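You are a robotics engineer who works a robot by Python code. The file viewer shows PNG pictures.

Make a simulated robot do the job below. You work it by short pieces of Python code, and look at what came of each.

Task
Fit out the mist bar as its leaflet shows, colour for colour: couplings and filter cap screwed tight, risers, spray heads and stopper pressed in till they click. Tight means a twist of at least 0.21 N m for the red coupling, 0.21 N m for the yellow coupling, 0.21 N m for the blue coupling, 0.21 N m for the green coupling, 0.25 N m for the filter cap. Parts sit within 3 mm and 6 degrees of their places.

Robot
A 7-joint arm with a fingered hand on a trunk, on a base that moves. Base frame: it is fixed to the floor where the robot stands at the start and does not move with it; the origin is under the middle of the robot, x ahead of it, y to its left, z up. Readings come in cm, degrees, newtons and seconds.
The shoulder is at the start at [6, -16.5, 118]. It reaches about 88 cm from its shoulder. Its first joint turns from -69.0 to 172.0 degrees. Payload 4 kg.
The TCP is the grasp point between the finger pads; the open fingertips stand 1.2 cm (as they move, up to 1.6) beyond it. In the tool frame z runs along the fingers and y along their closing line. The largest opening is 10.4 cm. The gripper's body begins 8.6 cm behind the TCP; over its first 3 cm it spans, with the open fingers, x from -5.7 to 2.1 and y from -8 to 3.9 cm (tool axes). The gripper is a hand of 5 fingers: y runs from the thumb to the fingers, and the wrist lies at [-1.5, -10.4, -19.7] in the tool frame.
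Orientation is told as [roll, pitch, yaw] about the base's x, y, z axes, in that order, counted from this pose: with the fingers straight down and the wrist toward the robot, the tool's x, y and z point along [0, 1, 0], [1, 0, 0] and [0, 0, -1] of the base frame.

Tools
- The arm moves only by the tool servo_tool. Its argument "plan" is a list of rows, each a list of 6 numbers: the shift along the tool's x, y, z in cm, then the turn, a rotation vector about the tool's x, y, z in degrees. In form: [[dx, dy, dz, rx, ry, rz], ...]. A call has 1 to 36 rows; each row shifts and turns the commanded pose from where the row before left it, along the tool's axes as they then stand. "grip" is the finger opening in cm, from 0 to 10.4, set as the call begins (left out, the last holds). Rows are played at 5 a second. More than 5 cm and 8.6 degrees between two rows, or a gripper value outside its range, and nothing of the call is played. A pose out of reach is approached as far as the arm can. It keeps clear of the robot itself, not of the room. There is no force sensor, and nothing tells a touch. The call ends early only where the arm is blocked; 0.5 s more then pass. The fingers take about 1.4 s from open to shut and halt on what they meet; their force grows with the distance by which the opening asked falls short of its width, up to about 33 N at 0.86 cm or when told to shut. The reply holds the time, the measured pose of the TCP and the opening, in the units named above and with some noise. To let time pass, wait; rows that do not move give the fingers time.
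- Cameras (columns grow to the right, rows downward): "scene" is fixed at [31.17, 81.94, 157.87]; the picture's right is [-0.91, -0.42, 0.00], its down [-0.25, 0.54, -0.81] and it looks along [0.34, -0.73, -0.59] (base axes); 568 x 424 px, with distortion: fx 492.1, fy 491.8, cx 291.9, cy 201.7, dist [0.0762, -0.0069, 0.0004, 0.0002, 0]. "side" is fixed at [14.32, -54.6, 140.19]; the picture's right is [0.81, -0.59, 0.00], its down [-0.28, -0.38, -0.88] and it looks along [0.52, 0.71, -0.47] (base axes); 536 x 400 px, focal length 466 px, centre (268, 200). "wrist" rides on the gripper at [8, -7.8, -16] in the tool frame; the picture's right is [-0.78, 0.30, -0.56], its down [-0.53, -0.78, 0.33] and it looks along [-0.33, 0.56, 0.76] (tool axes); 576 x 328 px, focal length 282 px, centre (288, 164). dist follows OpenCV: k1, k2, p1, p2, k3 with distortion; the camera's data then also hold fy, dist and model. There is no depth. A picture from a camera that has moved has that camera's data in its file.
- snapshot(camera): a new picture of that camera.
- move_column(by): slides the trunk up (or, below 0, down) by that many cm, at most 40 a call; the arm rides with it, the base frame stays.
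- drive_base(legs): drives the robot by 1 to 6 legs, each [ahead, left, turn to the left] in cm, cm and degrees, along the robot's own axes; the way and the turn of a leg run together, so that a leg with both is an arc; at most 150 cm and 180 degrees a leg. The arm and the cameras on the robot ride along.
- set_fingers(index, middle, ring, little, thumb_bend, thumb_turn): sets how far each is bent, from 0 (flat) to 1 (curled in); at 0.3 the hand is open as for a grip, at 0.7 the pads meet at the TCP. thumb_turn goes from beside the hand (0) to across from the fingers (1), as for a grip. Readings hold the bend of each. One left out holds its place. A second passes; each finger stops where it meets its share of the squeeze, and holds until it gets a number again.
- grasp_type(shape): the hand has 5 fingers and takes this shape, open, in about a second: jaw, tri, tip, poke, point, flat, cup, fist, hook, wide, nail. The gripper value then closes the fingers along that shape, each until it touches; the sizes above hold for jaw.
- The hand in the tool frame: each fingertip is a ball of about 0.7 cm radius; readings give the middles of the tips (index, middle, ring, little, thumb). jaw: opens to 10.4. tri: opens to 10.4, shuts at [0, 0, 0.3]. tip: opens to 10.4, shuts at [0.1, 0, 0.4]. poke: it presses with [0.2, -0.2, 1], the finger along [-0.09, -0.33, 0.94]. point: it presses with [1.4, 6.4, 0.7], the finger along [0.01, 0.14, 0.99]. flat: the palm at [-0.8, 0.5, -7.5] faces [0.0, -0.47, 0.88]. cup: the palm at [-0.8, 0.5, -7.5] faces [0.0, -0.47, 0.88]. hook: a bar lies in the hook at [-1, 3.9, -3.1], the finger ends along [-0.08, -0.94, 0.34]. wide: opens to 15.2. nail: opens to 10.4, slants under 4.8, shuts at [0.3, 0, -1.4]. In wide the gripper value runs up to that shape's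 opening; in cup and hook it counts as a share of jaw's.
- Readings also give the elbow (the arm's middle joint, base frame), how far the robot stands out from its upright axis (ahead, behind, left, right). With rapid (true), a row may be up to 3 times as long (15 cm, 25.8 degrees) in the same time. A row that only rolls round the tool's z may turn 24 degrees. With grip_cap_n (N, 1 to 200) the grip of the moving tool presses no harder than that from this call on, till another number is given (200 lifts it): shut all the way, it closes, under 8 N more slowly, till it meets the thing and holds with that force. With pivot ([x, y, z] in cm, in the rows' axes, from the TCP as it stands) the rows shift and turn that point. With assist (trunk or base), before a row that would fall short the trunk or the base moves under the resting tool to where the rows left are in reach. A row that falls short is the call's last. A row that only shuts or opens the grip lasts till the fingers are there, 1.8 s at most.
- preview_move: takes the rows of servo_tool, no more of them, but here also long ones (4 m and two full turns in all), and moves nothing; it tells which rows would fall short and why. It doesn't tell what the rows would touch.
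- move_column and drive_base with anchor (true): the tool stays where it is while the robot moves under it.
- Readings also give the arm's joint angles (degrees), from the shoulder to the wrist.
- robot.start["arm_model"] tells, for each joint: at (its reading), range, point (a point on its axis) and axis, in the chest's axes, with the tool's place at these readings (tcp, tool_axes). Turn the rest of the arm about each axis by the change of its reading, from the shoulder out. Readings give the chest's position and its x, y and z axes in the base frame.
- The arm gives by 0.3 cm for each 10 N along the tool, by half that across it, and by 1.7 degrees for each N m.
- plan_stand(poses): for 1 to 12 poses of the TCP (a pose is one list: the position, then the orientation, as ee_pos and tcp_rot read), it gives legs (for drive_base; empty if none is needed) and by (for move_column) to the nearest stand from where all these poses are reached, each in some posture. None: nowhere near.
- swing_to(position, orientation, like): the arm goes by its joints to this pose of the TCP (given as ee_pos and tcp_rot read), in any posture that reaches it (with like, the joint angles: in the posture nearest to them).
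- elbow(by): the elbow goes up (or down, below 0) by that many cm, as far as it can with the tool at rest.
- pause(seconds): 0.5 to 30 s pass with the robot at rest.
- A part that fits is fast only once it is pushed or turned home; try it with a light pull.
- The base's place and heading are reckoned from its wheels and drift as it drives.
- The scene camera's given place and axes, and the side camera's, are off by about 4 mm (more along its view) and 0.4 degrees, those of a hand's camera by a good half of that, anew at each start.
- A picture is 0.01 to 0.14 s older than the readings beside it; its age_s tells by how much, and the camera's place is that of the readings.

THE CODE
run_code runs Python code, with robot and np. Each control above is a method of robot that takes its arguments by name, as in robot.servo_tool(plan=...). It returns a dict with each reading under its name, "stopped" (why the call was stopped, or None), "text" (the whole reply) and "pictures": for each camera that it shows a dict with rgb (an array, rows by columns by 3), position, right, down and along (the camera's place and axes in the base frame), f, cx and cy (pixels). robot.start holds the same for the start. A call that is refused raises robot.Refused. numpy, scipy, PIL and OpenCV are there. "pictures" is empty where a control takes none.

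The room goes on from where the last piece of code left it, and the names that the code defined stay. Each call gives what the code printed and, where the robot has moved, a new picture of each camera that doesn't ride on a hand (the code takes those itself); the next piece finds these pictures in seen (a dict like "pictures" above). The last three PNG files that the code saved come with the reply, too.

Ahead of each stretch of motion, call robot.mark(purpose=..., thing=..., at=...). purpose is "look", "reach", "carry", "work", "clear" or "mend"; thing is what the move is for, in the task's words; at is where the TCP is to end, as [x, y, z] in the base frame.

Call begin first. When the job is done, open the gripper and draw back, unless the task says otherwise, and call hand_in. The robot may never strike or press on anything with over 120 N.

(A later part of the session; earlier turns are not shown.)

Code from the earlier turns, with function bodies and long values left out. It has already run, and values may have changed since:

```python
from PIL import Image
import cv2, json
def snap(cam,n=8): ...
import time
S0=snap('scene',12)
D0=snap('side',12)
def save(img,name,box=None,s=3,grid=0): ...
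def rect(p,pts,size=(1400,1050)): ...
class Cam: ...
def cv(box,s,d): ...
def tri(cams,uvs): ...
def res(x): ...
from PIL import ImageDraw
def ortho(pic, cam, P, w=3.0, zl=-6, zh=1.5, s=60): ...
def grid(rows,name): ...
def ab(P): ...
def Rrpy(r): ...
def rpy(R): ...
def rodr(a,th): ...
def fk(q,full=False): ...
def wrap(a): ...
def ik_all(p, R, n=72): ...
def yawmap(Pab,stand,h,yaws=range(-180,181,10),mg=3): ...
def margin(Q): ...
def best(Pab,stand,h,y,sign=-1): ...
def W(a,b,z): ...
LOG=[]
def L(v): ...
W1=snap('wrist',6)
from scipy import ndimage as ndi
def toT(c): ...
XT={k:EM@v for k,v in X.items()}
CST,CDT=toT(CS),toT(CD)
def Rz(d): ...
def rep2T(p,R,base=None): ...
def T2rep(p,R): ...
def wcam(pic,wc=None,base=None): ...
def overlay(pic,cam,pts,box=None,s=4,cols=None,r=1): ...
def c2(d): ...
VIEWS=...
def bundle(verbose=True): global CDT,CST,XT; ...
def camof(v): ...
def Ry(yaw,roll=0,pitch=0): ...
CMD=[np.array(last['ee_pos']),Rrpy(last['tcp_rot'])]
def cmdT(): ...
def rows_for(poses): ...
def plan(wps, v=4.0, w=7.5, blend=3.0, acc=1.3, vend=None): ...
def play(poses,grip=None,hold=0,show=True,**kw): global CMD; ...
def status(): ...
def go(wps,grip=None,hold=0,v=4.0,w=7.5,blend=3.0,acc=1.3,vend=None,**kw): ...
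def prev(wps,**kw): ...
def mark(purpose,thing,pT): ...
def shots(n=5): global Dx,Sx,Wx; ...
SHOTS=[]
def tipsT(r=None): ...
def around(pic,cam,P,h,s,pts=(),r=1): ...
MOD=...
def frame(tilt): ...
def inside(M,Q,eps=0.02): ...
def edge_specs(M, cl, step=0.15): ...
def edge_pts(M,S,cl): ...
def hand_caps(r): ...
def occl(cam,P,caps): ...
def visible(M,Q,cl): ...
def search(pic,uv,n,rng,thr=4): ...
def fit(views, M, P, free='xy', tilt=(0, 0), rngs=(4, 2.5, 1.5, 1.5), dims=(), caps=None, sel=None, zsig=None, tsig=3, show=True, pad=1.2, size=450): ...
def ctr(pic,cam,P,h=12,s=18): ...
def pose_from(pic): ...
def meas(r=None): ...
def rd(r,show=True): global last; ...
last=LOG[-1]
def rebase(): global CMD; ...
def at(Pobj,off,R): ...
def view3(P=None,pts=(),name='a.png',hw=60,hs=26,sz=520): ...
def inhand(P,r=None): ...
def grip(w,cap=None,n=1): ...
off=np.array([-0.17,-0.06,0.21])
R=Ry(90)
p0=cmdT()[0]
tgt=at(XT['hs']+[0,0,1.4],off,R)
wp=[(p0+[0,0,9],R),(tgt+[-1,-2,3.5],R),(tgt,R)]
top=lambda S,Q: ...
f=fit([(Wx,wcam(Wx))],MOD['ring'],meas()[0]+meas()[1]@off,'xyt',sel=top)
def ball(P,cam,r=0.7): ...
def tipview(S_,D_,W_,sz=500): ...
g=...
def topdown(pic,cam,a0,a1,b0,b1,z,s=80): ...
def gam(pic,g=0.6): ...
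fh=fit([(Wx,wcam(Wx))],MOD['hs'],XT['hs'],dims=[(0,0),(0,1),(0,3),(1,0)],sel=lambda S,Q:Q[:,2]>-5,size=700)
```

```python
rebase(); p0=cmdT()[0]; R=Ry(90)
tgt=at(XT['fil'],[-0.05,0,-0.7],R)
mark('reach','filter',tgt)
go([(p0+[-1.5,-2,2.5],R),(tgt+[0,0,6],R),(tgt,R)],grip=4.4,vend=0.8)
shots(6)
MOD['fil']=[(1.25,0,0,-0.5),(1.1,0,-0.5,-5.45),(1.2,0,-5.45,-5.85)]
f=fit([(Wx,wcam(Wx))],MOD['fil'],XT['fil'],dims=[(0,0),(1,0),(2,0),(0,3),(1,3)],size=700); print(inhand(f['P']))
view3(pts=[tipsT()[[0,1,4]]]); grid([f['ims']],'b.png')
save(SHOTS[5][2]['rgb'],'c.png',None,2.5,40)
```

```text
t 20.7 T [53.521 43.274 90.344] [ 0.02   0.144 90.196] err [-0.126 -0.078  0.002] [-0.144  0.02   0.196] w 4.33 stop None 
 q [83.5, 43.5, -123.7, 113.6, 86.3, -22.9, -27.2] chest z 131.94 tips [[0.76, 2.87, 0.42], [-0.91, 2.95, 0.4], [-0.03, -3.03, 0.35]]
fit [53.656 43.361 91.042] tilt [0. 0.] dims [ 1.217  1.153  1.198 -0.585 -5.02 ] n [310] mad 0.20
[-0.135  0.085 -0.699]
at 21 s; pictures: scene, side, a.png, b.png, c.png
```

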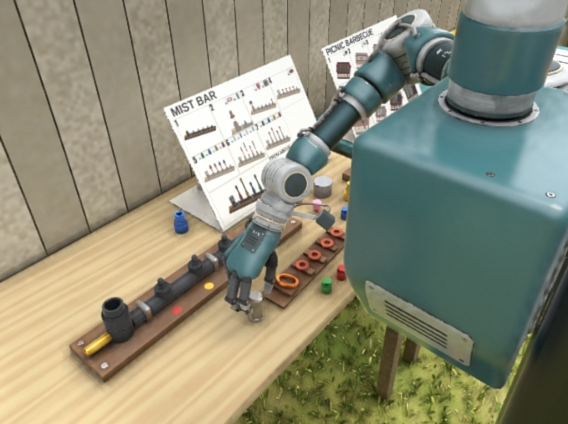

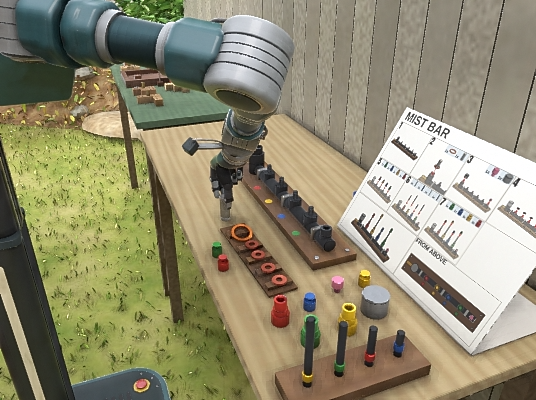

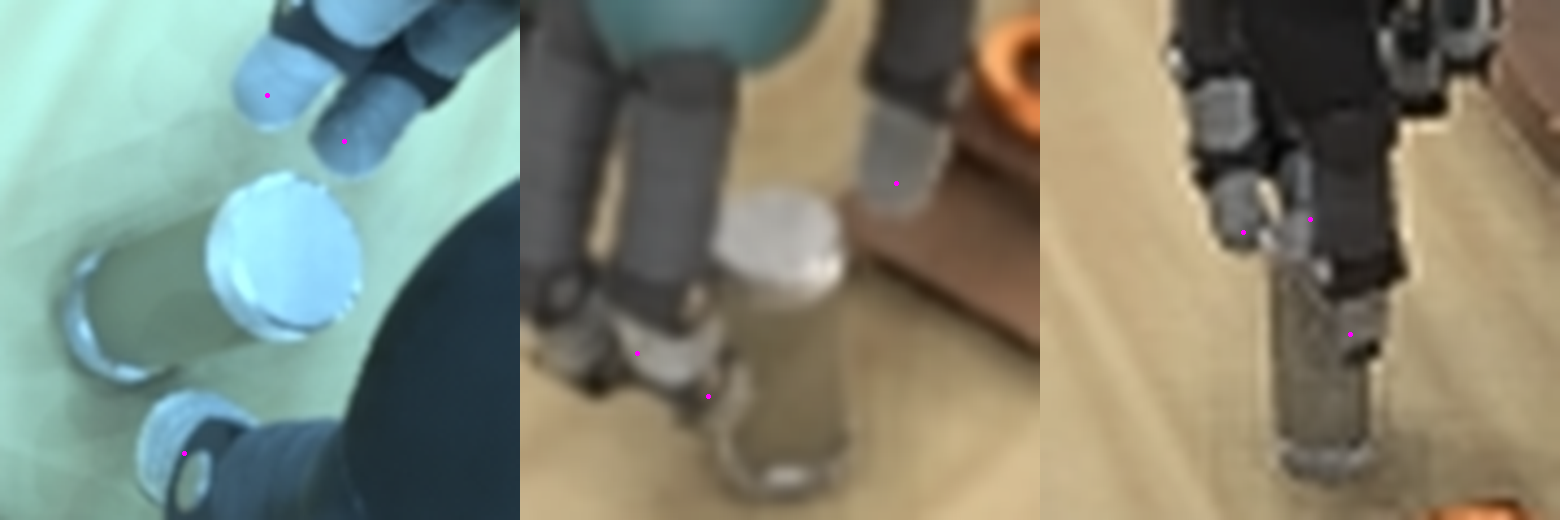

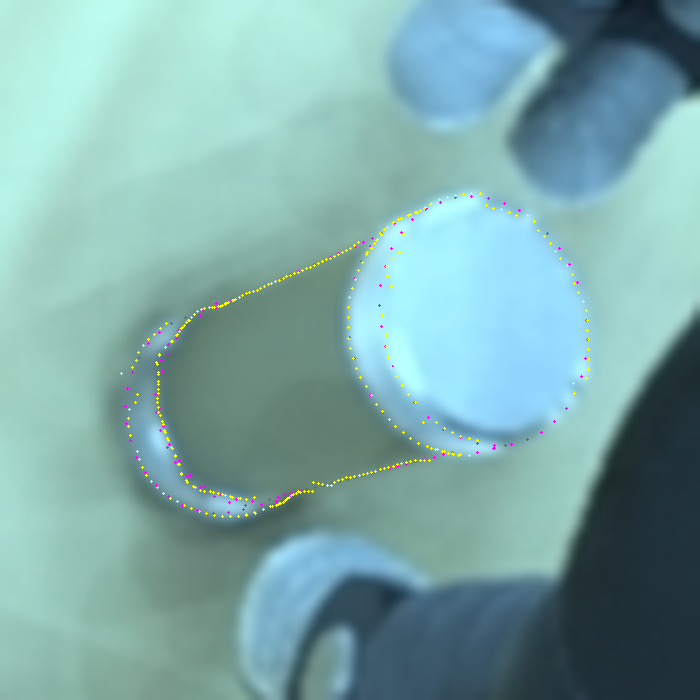

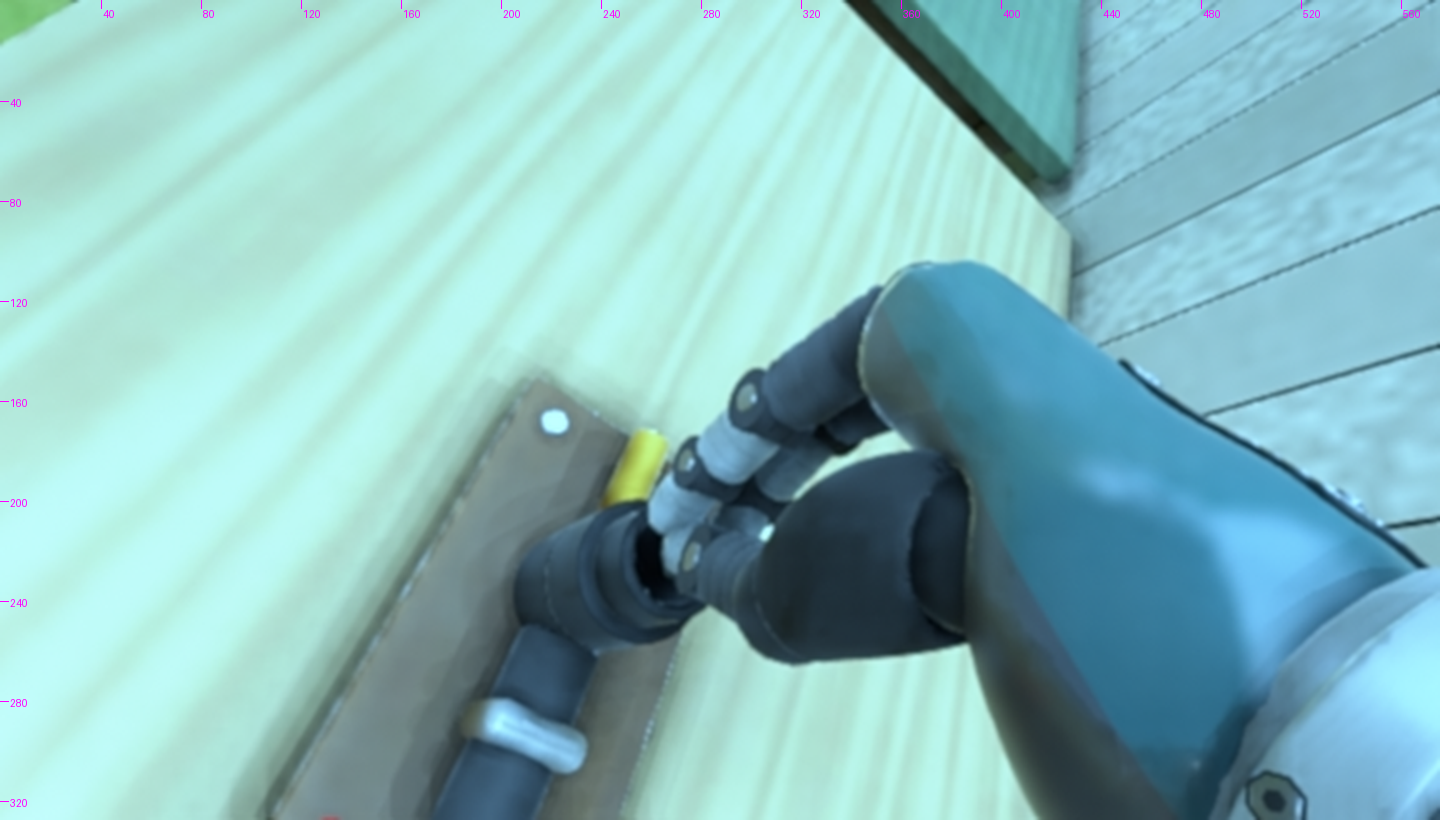

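```python
MOD['fil']=[(1.21,0,0,-0.58),(1.15,0,-0.58,-5.05),(1.2,0,-5.05,-5.75)]
grip(0,9)
shots(5)
def all3(): return [(Wx,wcam(Wx)),(Sx,CST),(Dx,CDT)]
f=fit(all3()[:1],MOD['fil'],f['P'],'xyt',size=700); print(inhand(f['P']))
grid([f['ims'],tipview(Sx,Dx,Wx)],'b.png')
```

```text
t 22.6 T [53.498 43.278 90.353] [ 0.028  0.14  90.186] err [-0.149 -0.073  0.011] [-0.14   0.028  0.186] w 1.41 stop None 
 q [83.5, 43.5, -123.7, 113.7, 86.2, -22.8, -27.1] chest z 131.94 tips [[1.02, 0.97, 0.47], [-0.86, 1.28, 0.4], [-0.02, -1.79, 0.33]]
fit [53.729 43.228 91.042] tilt [1.053 0.722] dims [] n [160] mad 0.34
[-0.23  -0.053 -0.689]
at 23 s; pictures: scene, side, b.png
```

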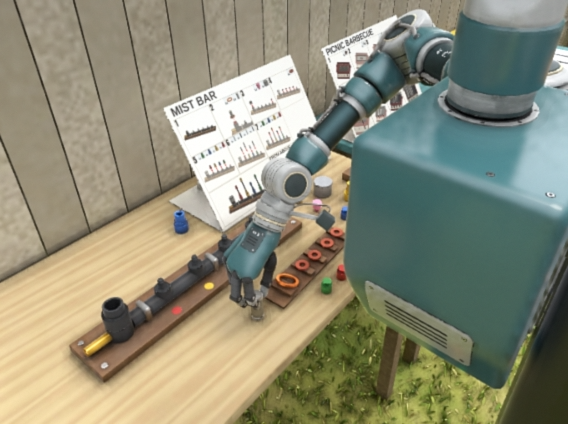

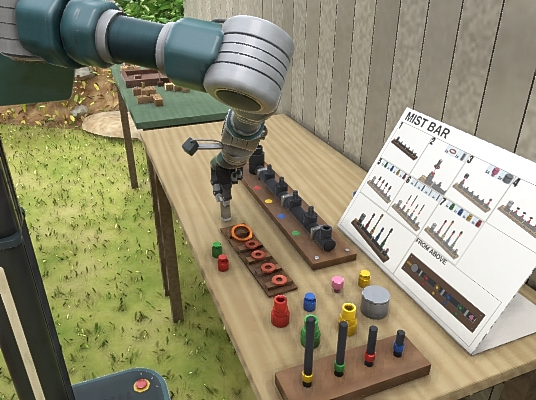

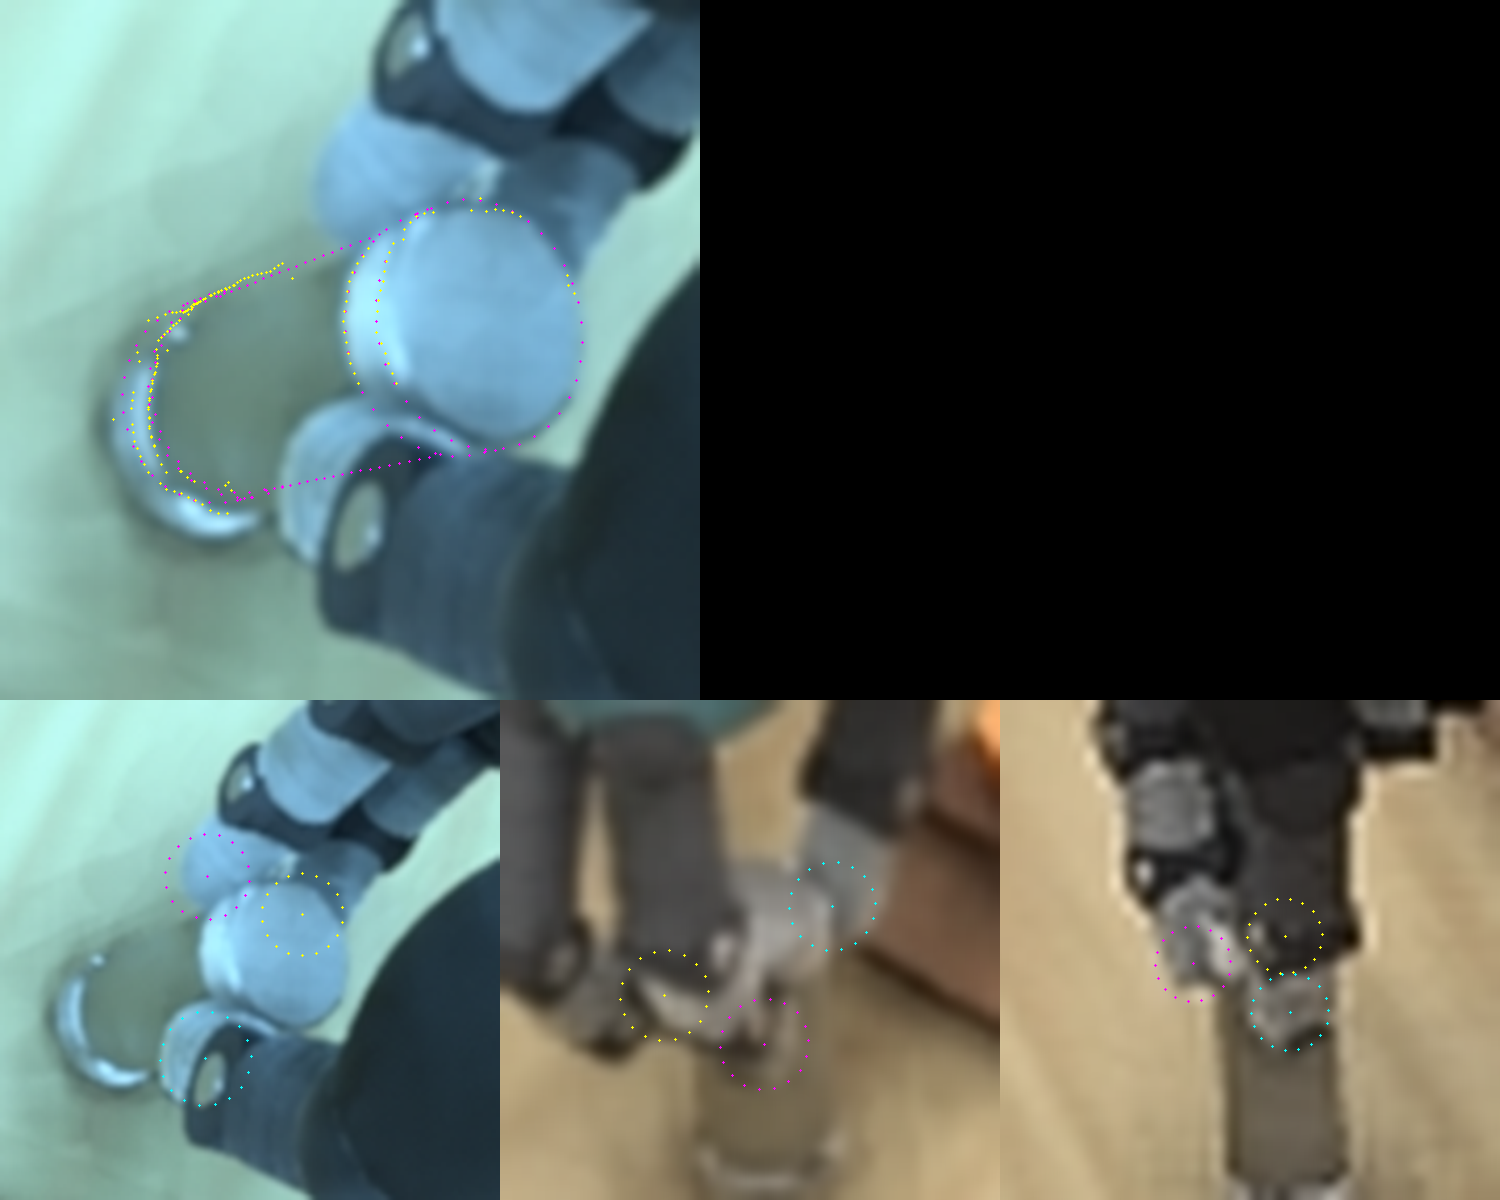

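```python
from scipy.optimize import minimize
def gradimg(pic):
    if 'gx' not in pic:
        im=pic.get('fl',pic['rgb']).astype(np.float32)
        pic['gx']=np.dstack([ndi.gaussian_filter(im[...,c],0.8,order=(0,1)) for c in range(3)]); pic['gy']=np.dstack([ndi.gaussian_filter(im[...,c],0.8,order=(1,0)) for c in range(3)])
    return pic['gx'],pic['gy']
def gfit(views,M,P,free='xy',tilt=(0,0),sp=0.25,st=4,sz=0.15,n=500,sel=None,caps=None,cen=0,**kw):
    P=np.array(P,float); pre=[]
    for pic,cam in views:
        sc=np.linalg.norm(cam.pos-P)/cam.f; S=edge_specs(M,None,max(0.15,sc*1.5)); F=frame(tilt); cl=F.T@(cam.pos-P); Q,Tn=edge_pts(M,S,cl)
        v=visible(M,Q,cl)&~occl(cam,P+Q@F.T,caps if caps is not None else (hand_caps(pic['rd']) if 'rd' in pic else []))
        if sel is not None: v&=sel(S,Q)
        if v.sum()>3: pre.append((gradimg(pic),cam,Q[v],Tn[v]))
    c0=np.array([0,0,cen])
    def pose(y): F=frame(np.array(tilt)+y[3:5]); return P+frame(tilt)@c0+y[:3]-F@c0,F
    def score(y):
        p,F=pose(y); s=0
        for (gx,gy),cam,Q,Tn in pre:
            Pw=p+Q@F.T; uv=cam.proj(Pw); t=cam.proj(Pw+.01*Tn@F.T)-uv; t/=np.linalg.norm(t,axis=1,keepdims=True); u=uv.astype(np.float32)[None]
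            a=cv2.remap(gx,u[...,0],u[...,1],cv2.INTER_LINEAR)[0];b=cv2.remap(gy,u[...,0],u[...,1],cv2.INTER_LINEAR)[0]
            gn=np.linalg.norm(a*t[:,1:2]-b*t[:,0:1],axis=1); gt=np.linalg.norm(a*t[:,0:1]+b*t[:,1:2],axis=1)
            s+=np.tanh(np.maximum(gn-gt,0)/12).sum()
        return s
    sg=np.array([sp*('x' in free),sp*('y' in free),sz*('z' in free),st*('t' in free),st*('t' in free)]); rs=np.random.RandomState(0)
    Y=rs.randn(n,5)*sg; Y[0]=0; sc=np.array([score(y) for y in Y])
    for it,f_ in enumerate((0.4,0.2,0.1,0.05)):
        B=Y[np.argsort(-sc)[:8]]; Y=np.vstack([B,np.repeat(B,n//16,0)+rs.randn(8*(n//16),5)*sg*f_]); sc=np.array([score(y) for y in Y])
    y=Y[sc.argmax()]; p,F=pose(y)
    kw.setdefault('rngs',(1.5,1.2))
    return fit(views,M,p,free,np.array(tilt)+y[3:5],sel=sel,caps=caps,**kw)
t0=time.time()
f=gfit(all3()[:1],MOD['fil'],XT['fil'],'xyt',size=500); print(inhand(f['P']),time.time()-t0)
f2=gfit(all3(),MOD['fil'],XT['fil'],'xyzt',size=500,zsig=0.1); print(inhand(f2['P']))
grid([f['ims'],f2['ims']],'b.png')
```

```text
fit [53.713 43.193 91.042] tilt [-0.972  5.633] dims [] n [157] mad 0.38
[-0.214 -0.088 -0.689] 0.6178467273712158
fit [53.558 43.02  90.943] tilt [ 3.582 -2.064] dims [] n [139, 103, 87] mad 0.40
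[-0.059 -0.26  -0.589]
at 23 s; pictures: b.png
```

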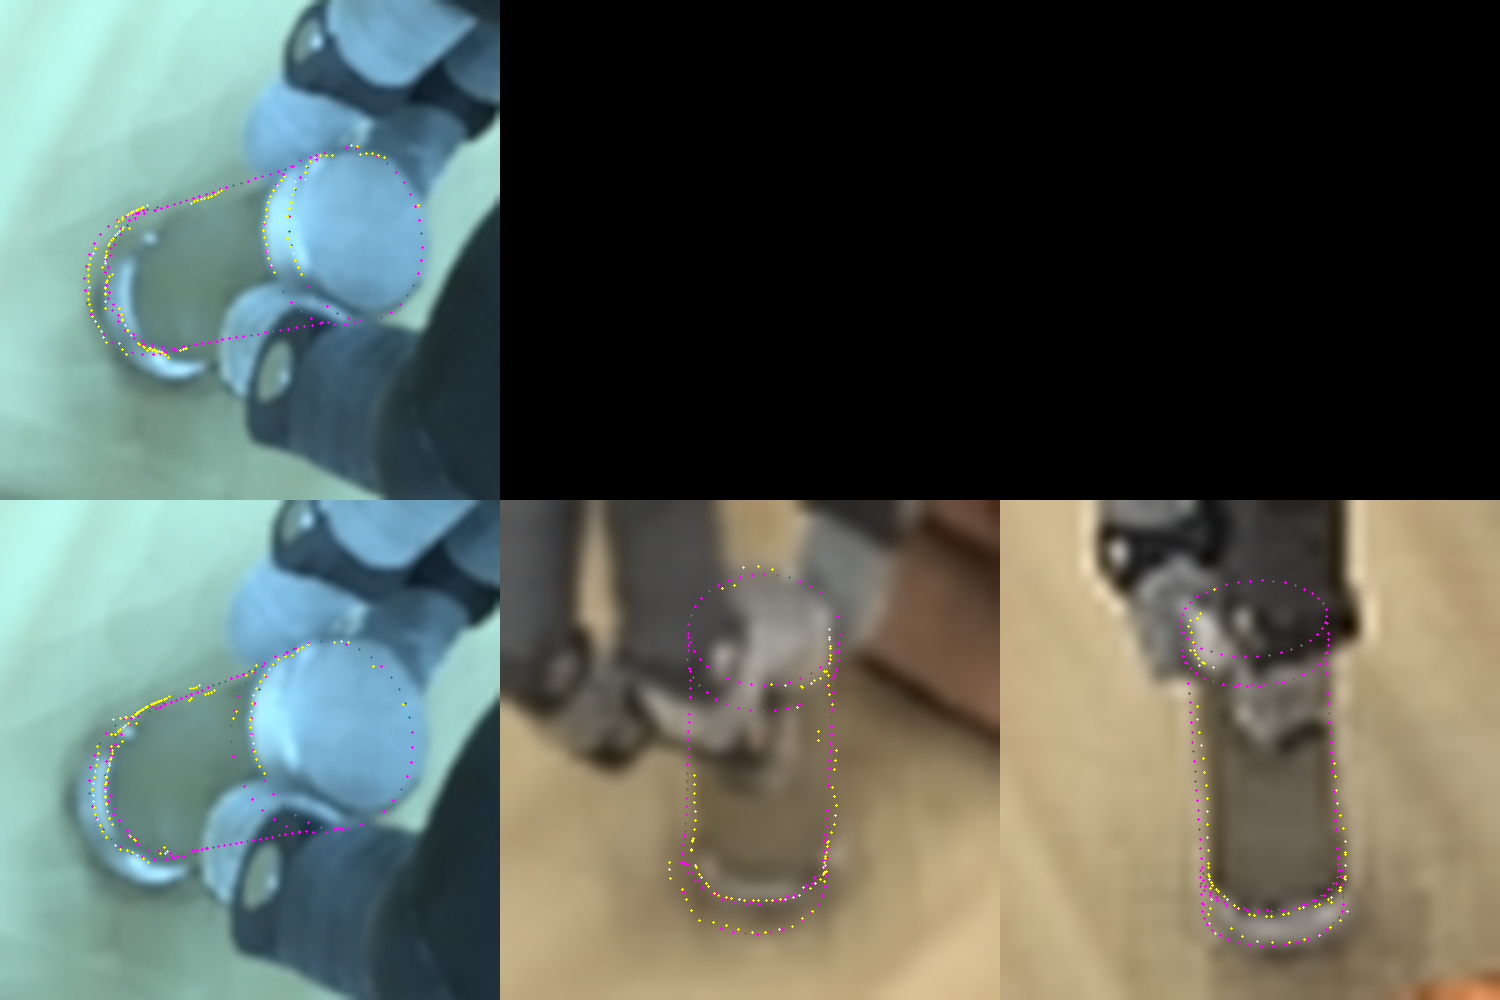

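```python
R=Ry(90); p0=cmdT()[0]
tgt=at(XT['hs']+[0,0,1.1],[-0.2,-0.4,5.1],R)
mark('carry','filter',tgt-[0,0,4.5])
go([(p0+[0,0,10],R),(tgt+[-1,-2,2.5],R),(tgt,R)],vend=0.8)
shots(8)
P=meas()[0]+[0,0,-3]
grid([[around(gam(Wx,.8),wcam(Wx),P,60,6.25),around(gam(Sx,.8),CST,P,30,12.5)],[around(gam(Dx,.8),CDT,P,30,12.5)]],'a.png')
print([np.round(c.proj(P)) for c in (wcam(Wx),CST,CDT)])
```

```text
t 25.8 T [ 68.188  62.466 100.717] [ 0.029  0.189 90.146] err [-0.226 -0.031  0.086] [-0.189  0.028  0.146] w 1.39 stop None 
 q [87.1, 11.6, -105.4, 78.3, 111.2, -41.1, -35.1] chest z 131.89 tips [[1.02, 0.97, 0.47], [-0.86, 1.28, 0.4], [0.21, -1.87, 0.32]]
[array([258., 222.]), array([107., 293.]), array([254., 134.])]
at 26 s; pictures: scene, side, a.png
```

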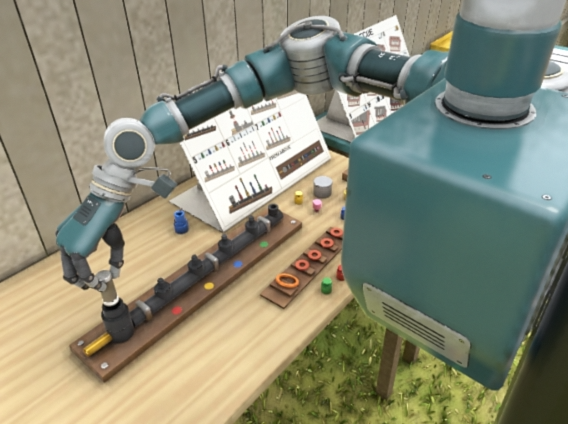

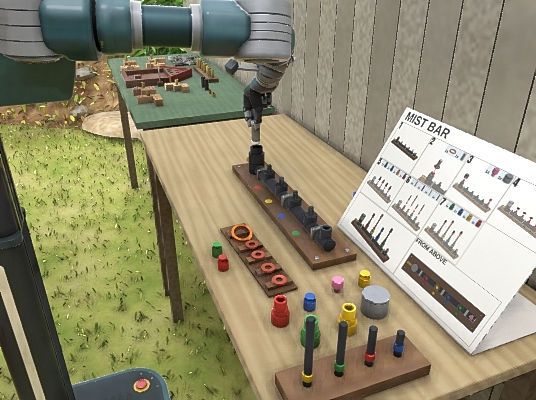

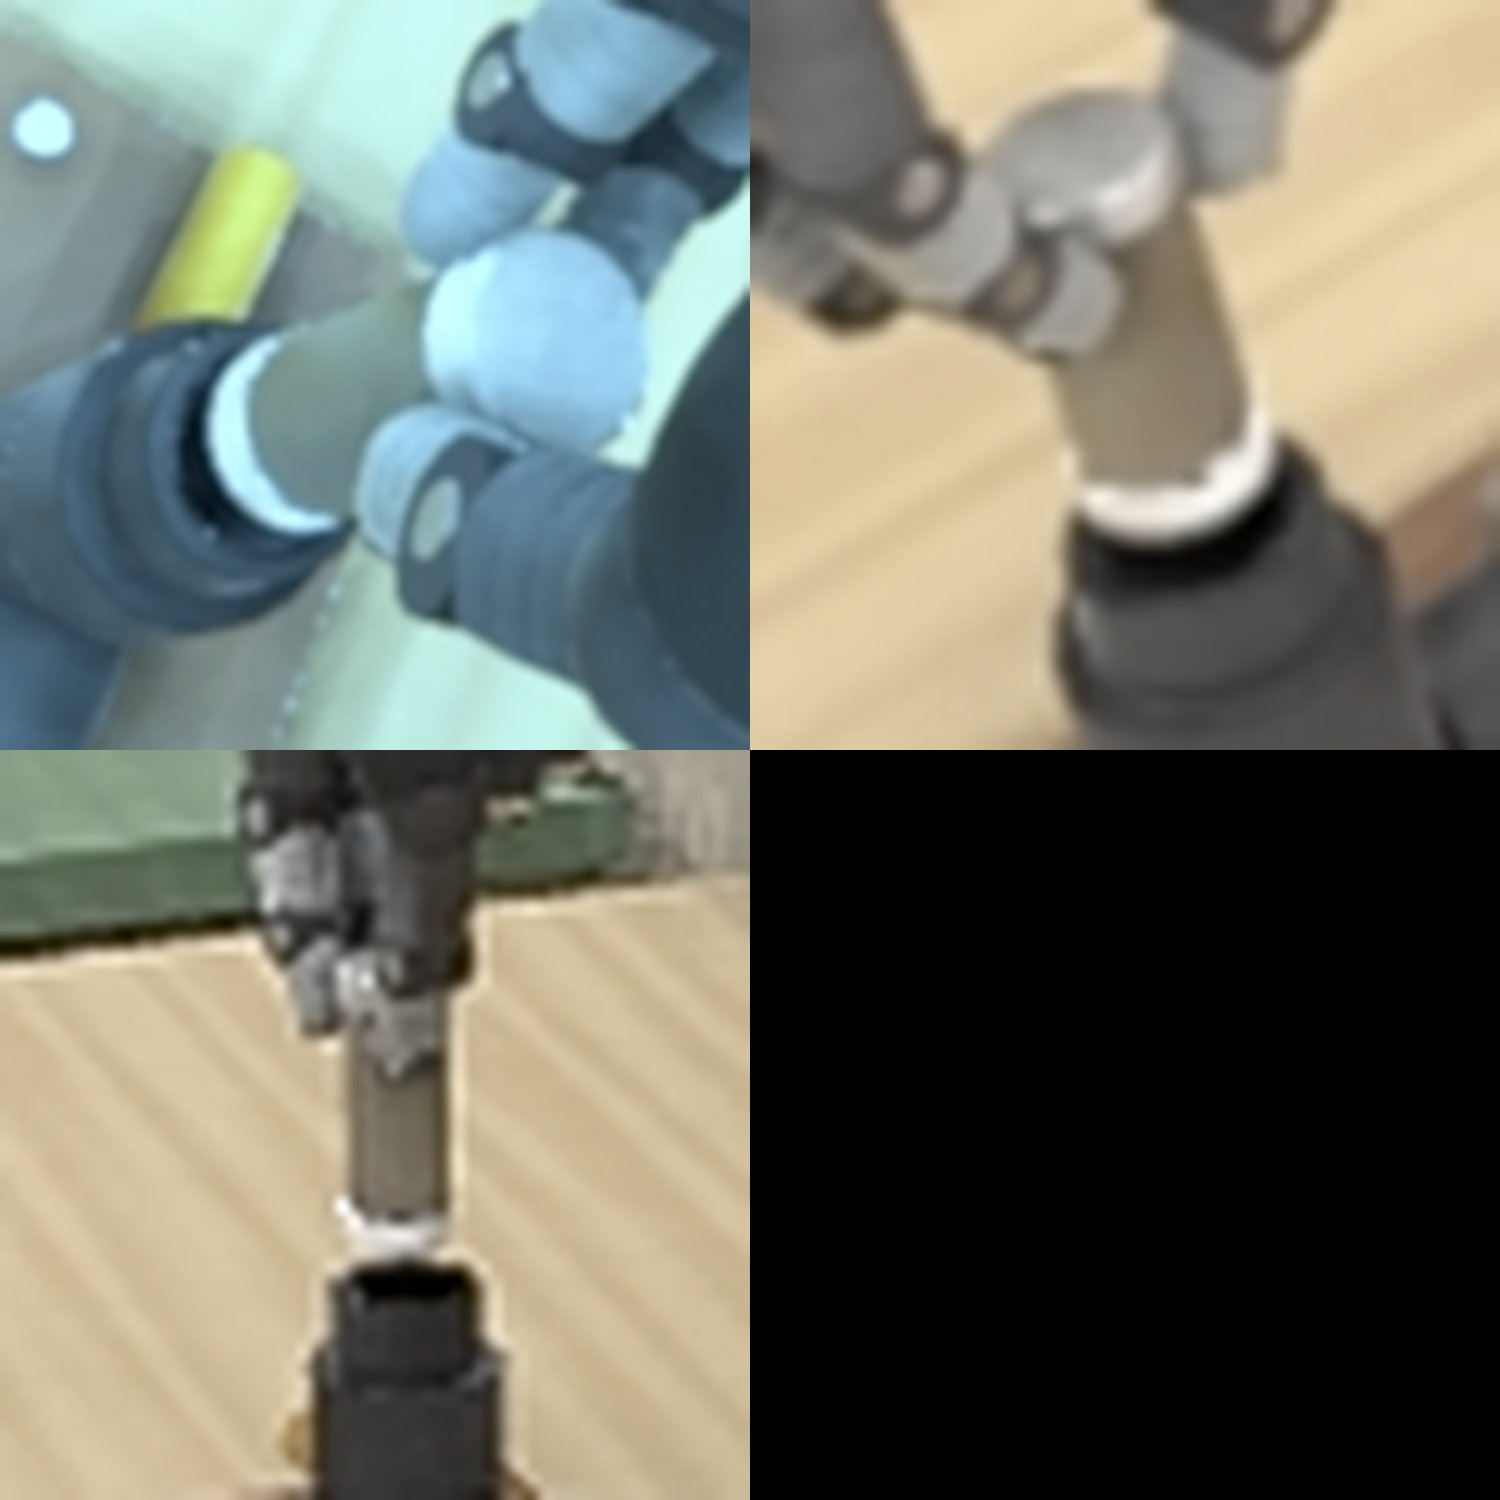

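```python
def hand_caps(r):
    p,R=meas(r); t=np.array(r['fingertips']); C=[]
    for i,kx in ((0,0.9),(1,-1.1)):
        y=t[i][1]; dip=np.array([t[i][0],y+max(0.2,1.25-0.2*y),t[i][2]-1.6]); pip=np.array([(t[i][0]+kx)/2,y*.6+2.5,-3.7])
        C+=[(t[i]+(dip-t[i])*.12,dip,0.75),(dip,pip,0.9),(pip,np.array([kx,2.6,-8.3]),1.05)]
    y=t[4][1]; ip=np.array([t[4][0],y-max(0.1,0.9+0.15*y),t[4][2]-2.1]); mp=np.array([t[4][0]*.5,y*.5-2.6,-5.6])
    C+=[(t[4]+(ip-t[4])*.1,ip,0.9),(ip,mp,1.0),(mp,np.array([-.5,-4.2,-10.]),1.55),(np.array([-1.3,1,-9.5]),np.array([-1.5,-4,-13.5]),3.2)]
    return [(p+R@a,p+R@b,rad) for a,b,rad in C]
def maskview(pic,cam,P,h,s):
    u,v=cam.proj(P); g=np.stack(np.meshgrid(np.arange(u-h,u+h,h/30),np.arange(v-h,v+h,h/30)),-1).reshape(-1,2); Q=cam.pos+cam.ray(g)*200
    return around(pic,cam,P,h,s,[g[occl(cam,Q,hand_caps(pic['rd']))]],1)
p,R=meas()
f=gfit(all3(),MOD['fil'],p+R@[-0.15,-0.05,-0.7],'xyzt',tilt=(-4,0),size=500,zsig=0.15,dims=[(1,3),(2,3)]); print(inhand(f['P']))
ax=frame(f['tilt'])@[0,0,1.]; bot=f['P']-5.75*ax; print('bottom',bot)
cp=hand_caps(last)+[(f['P'],bot+ax*.6,1.35)]
fh=fit(all3()[:1],MOD['hs'],XT['hs'],caps=cp,dims=[(0,0),(0,1),(0,3),(1,0)],sel=lambda S,Q:Q[:,2]>-5,size=500)
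fh2=fit(all3()[1:2],MOD['hs'],XT['hs'],caps=cp,dims=[(0,0),(0,1),(0,3),(1,0)],sel=lambda S,Q:Q[:,2]>-5,size=500)
fh3=fit([(S0,CST)],MOD['hs'],XT['hs'],dims=[(0,0),(0,1),(0,3),(1,0)],sel=lambda S,Q:Q[:,2]>-5,size=500)
grid([f['ims'],fh['ims']+fh2['ims']+fh3['ims'],[maskview(Wx,wcam(Wx),p,100,2.5),maskview(Sx,CST,p,40,6.25),maskview(Dx,CDT,p,40,6.25)]],'b.png')
```

```text
fit [ 68.397  62.315 101.44 ] tilt [-1.114  1.302] dims [-4.879 -5.859] n [223, 124, 79] mad 0.31
[-0.208 -0.154 -0.723]
bottom [68.267 62.203 95.693]
fit [68.687 61.992 94.431] tilt [0. 0.] dims [ 1.457  1.175 -2.402  1.96 ] n [272] mad 0.40
fit [68.906 61.978 94.431] tilt [0. 0.] dims [ 1.664  1.58  -2.2    2.186] n [149] mad 0.24
fit [68.748 62.047 94.431] tilt [0. 0.] dims [ 1.665  1.399 -1.998  2.166] n [172] mad 0.30
at 26 s; pictures: b.png
```

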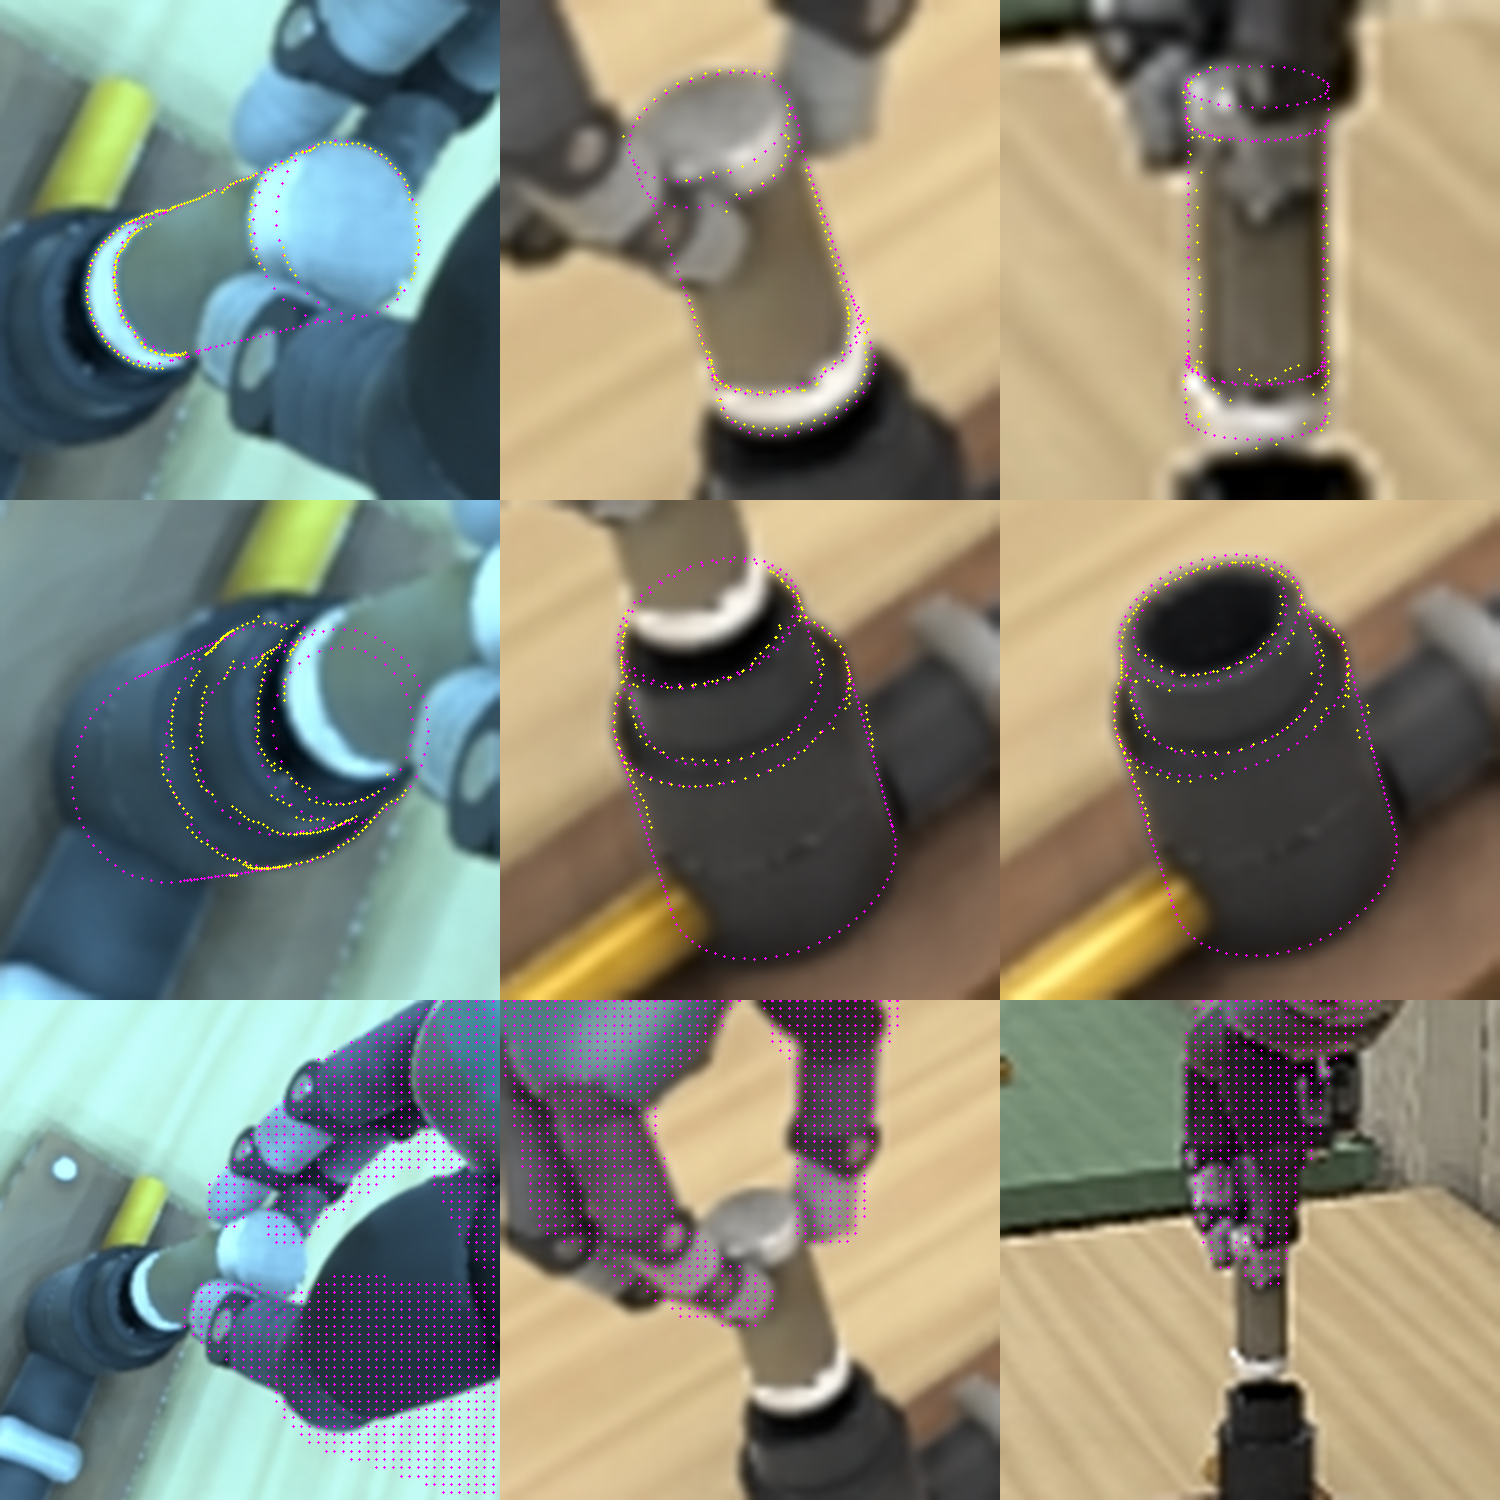

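```python
def hand_caps(r):
    p,R=meas(r); t=np.array(r['fingertips']); C=[]
    for i,kx in ((0,0.9),(1,-1.1)):
        y=t[i][1]; dip=np.array([t[i][0],y+max(0.2,1.45-0.2*y),t[i][2]-1.5]); pip=np.array([(t[i][0]+kx)/2,y*.6+2.8,-3.7])
        C+=[(t[i]+(dip-t[i])*.15,dip,0.75),(dip,pip,0.9),(pip,np.array([kx,2.6,-8.3]),1.05)]
    y=t[4][1]; ip=np.array([t[4][0],y-max(0.1,0.75+0.13*y),t[4][2]-2.1]); mp=np.array([t[4][0]*.5,y*.55-1.55,-5.8])
    C+=[(t[4]+(ip-t[4])*.1,ip,0.9),(ip,mp,1.0),(mp+[0,0,-1.2],np.array([-.6,-2.6,-9.5]),1.65),(np.array([-1.3,1,-9.5]),np.array([-1.5,-4,-13.5]),3.2)]
    return [(p+R@a,p+R@b,rad) for a,b,rad in C]
def lg(pic):
    q={k:v for k,v in pic.items() if k not in('gx','gy')}; q['fl']=255*(pic['fl']/255.)**0.55; q['rgb']=q['fl'].astype(np.uint8); return q
MOD['hs']=[(1.65,1.3,0,-1.9),(2.16,0,-1.9,-7.4)]
vs=[(lg(SHOTS[0][2]),wcam(SHOTS[0][2])),(lg(SHOTS[5][2]),wcam(SHOTS[5][2])),(lg(W1),camof(VIEWS[3])),(lg(S0),CST),(lg(D0),CDT)]
fh=fit(vs,MOD['hs'],XT['hs'],'xyz',dims=[(0,0),(0,1),(0,3),(1,0)],sel=lambda S,Q:Q[:,2]>-3.5,size=500,rngs=(2,1.5,1.5))
fh1=fit([(lg(Wx),wcam(Wx))],fh['M'],fh['P'],caps=hand_caps(last)+[(f['P'],bot+ax*.6,1.35)],sel=lambda S,Q:Q[:,2]>-3.5,size=500,rngs=(2,1.5,1.5))
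grid([fh['ims'][:3],fh['ims'][3:]+fh1['ims']],'a.png')
def blob(pic,uv,r=6):
    # centre of a small mark by its colour distance from the surround
    im=pic['fl']; u,v=np.array(uv,float)
    for it in range(3):
        yy,xx=np.mgrid[int(v-r-2):int(v+r+3),int(u-r-2):int(u+r+3)]; d=np.hypot(xx-u,yy-v); sub=im[yy,xx]
        bg=np.median(sub[(d>r)&(d<r+2)],0); fg=np.median(sub[d<max(1.3,r*.3)],0); w=np.clip((((sub-bg)@(fg-bg))/((fg-bg)@(fg-bg))-.25)/.5,0,1)*(d<=r)
        u,v=(w*xx).sum()/w.sum(),(w*yy).sum()/w.sum()
    return np.array([u,v])
for W_ in (SHOTS[5][2],Wx):
    c=wcam(W_); u=c.proj(XT['s2']); print(u,blob(W_,u,8),c.onz(blob(W_,u,8),XT['s2'][2])-XT['s2'])
```

```text
fit [68.627 62.111 94.44 ] tilt [0. 0.] dims [ 1.691  1.204 -1.786  2.159] n [175, 299, 152, 158, 119] mad 0.37
fit [68.413 62.109 94.44 ] tilt [0. 0.] dims [] n [301] mad 0.41
[221.158 168.457] [221.491 168.12 ] [0.013 0.051 0.   ]
[206.416 183.348] [204.521 182.051] [-0.25   0.018  0.   ]
at 26 s; pictures: a.png
```

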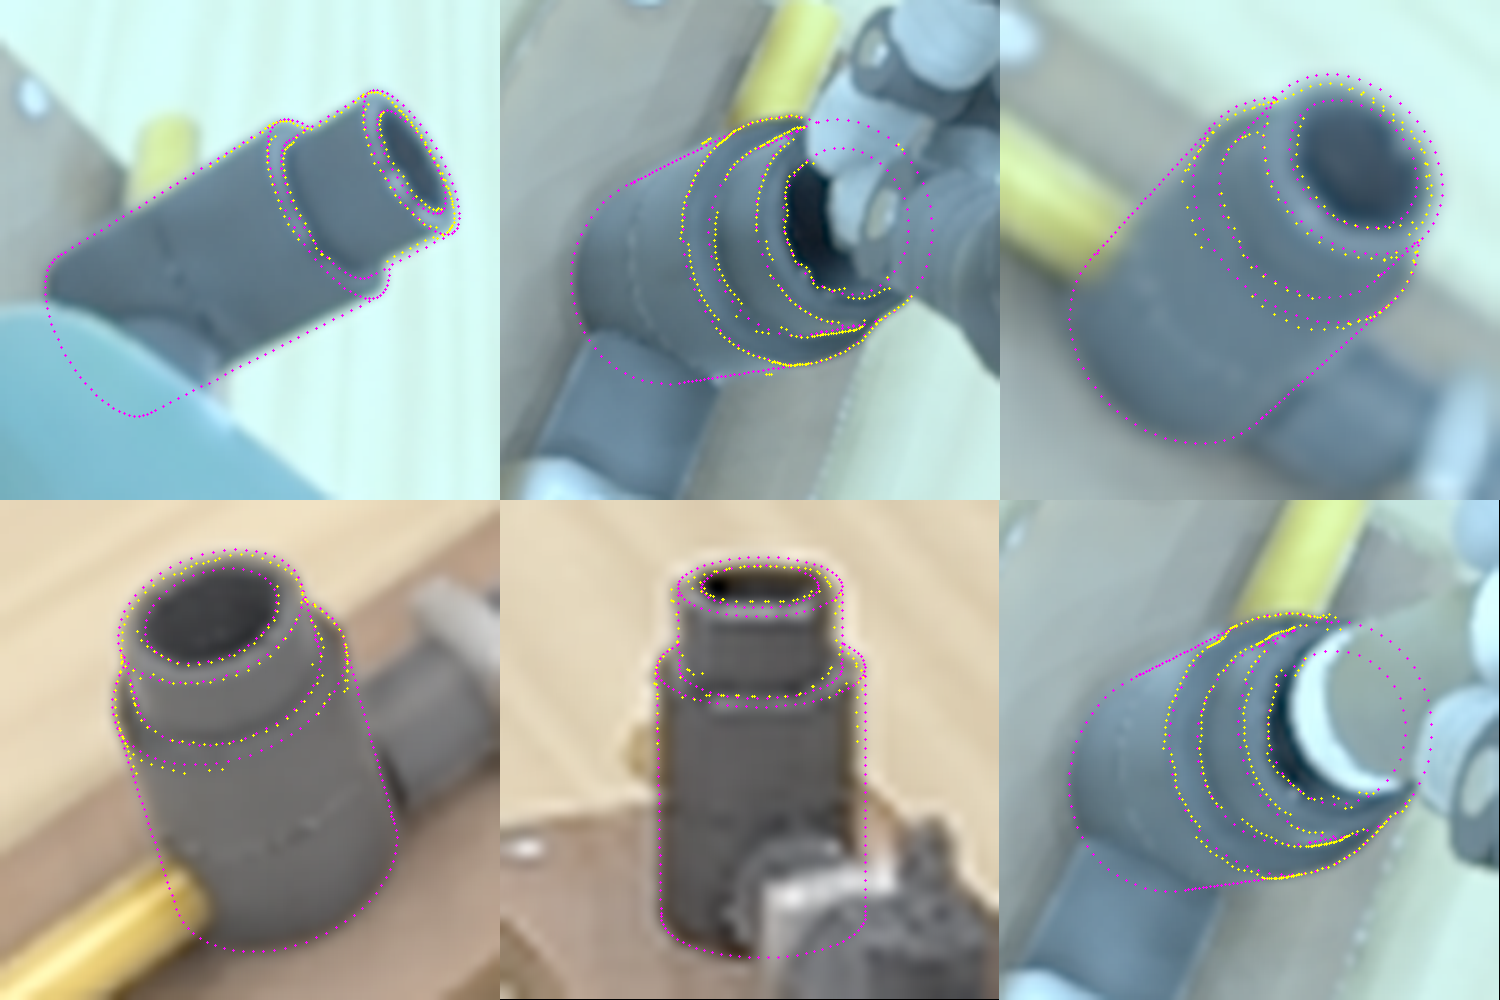

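```python
MOD['hs']=[(1.67,1.22,0,-1.8),(2.15,0,-1.8,-7.4)]; XT['hs']=np.array([68.63,62.11,94.44])
for r in LOG[3:]:
    a=rep2T(np.array(r['ee_pos']),Rrpy(r['tcp_rot'])); b=rep2T(*r['cam']); print(r['t'],b[0],a[0]-b[0],r['chest position'],r['chest axes'][2],r['robot x, y, heading'])
print('cmd',cmdT()[0])
_wcam=wcam
def wcam(pic,wc=None,base=None):
    c=_wcam(pic,wc,base)
    if wc is None and 'rd' in pic: c.pos=c.pos+pic['rd'].get('e',0)
    return c
def meas(r=None):
    r=r or LOG[-1]
    p,R=rep2T(*r['cam']) if 'cam' in r else rep2T(np.array(r['ee_pos']),Rrpy(r['tcp_rot']))
    return p+r.get('e',0),R
def rebase():
    global CMD
    CMD=list(T2rep(*meas()))
last['e']=np.array([0.225,0,0])
p,R=meas()
f=gfit(all3(),f['M'],f['P']+[.15,0,0],'xyzt',tilt=(-1,1),sp=.1,st=2,size=500,zsig=0.15); print(inhand(f['P']))
ax=frame(f['tilt'])@[0,0,1.]; bot=f['P']-5.85*ax; print('bottom',bot)
fw=gfit(all3()[:1],f['M'],f['P'],'xyt',tilt=f['tilt'],sp=.1,st=2,size=500); print('bottom',fw['P']-5.85*frame(fw['tilt'])[:,2])
fs=gfit(all3()[1:],f['M'],f['P'],'xyzt',tilt=f['tilt'],sp=.1,st=2,size=500); print('bottom',fs['P']-5.85*frame(fs['tilt'])[:,2])
grid([f['ims'],fw['ims']+fs['ims']],'b.png')
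```

```text
11.7 [53.907 35.247 91.307] [ 0.111 -0.102  0.099] [27.58, 39.46, 132.11] [0.0013, -0.0034, 1.0] [27.61, 39.97, -14.7]
12.9 [54.163 34.808 87.094] [ 0.092 -0.056  0.062] [27.58, 39.45, 132.14] [0.0013, -0.0034, 1.0] [27.62, 39.97, -14.7]
14.4 [54.181 34.796 87.125] [ 0.086 -0.052  0.071] [27.58, 39.45, 132.14] [0.0013, -0.0034, 1.0] [27.61, 39.97, -14.7]
17.9 [68.376 62.313 96.139] [-0.015  0.035 -0.013] [27.69, 39.71, 132.11] [0.0029, -0.0017, 1.0] [27.61, 39.97, -14.7]
20.7 [53.521 43.274 90.344] [0.044 0.054 0.072] [27.64, 39.54, 131.94] [0.0016, -0.003, 1.0] [27.61, 39.97, -14.7]
22.6 [53.498 43.278 90.353] [0.045 0.054 0.073] [27.64, 39.54, 131.94] [0.0017, -0.0029, 1.0] [27.61, 39.97, -14.7]
25.8 [ 68.188  62.466 100.717] [ 0.362 -0.09  -0.03 ] [27.76, 39.64, 131.89] [0.0028, -0.0018, 1.0] [27.61, 39.97, -14.7]
cmd [ 68.414  62.497 100.631]
fit [ 68.588  62.318 101.411] tilt [-1.136  0.992] dims [] n [218, 130, 83] mad 0.34
[-0.174 -0.151 -0.694]
bottom [68.487 62.202 95.563]
fit [ 68.618  62.316 101.411] tilt [-1.     1.277] dims [] n [216] mad 0.30
bottom [68.488 62.214 95.563]
fit [ 68.465  62.329 101.424] tilt [-1.335  0.362] dims [] n [130, 82] mad 0.25
bottom [68.428 62.192 95.576]
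at 26 s; pictures: b.png
```

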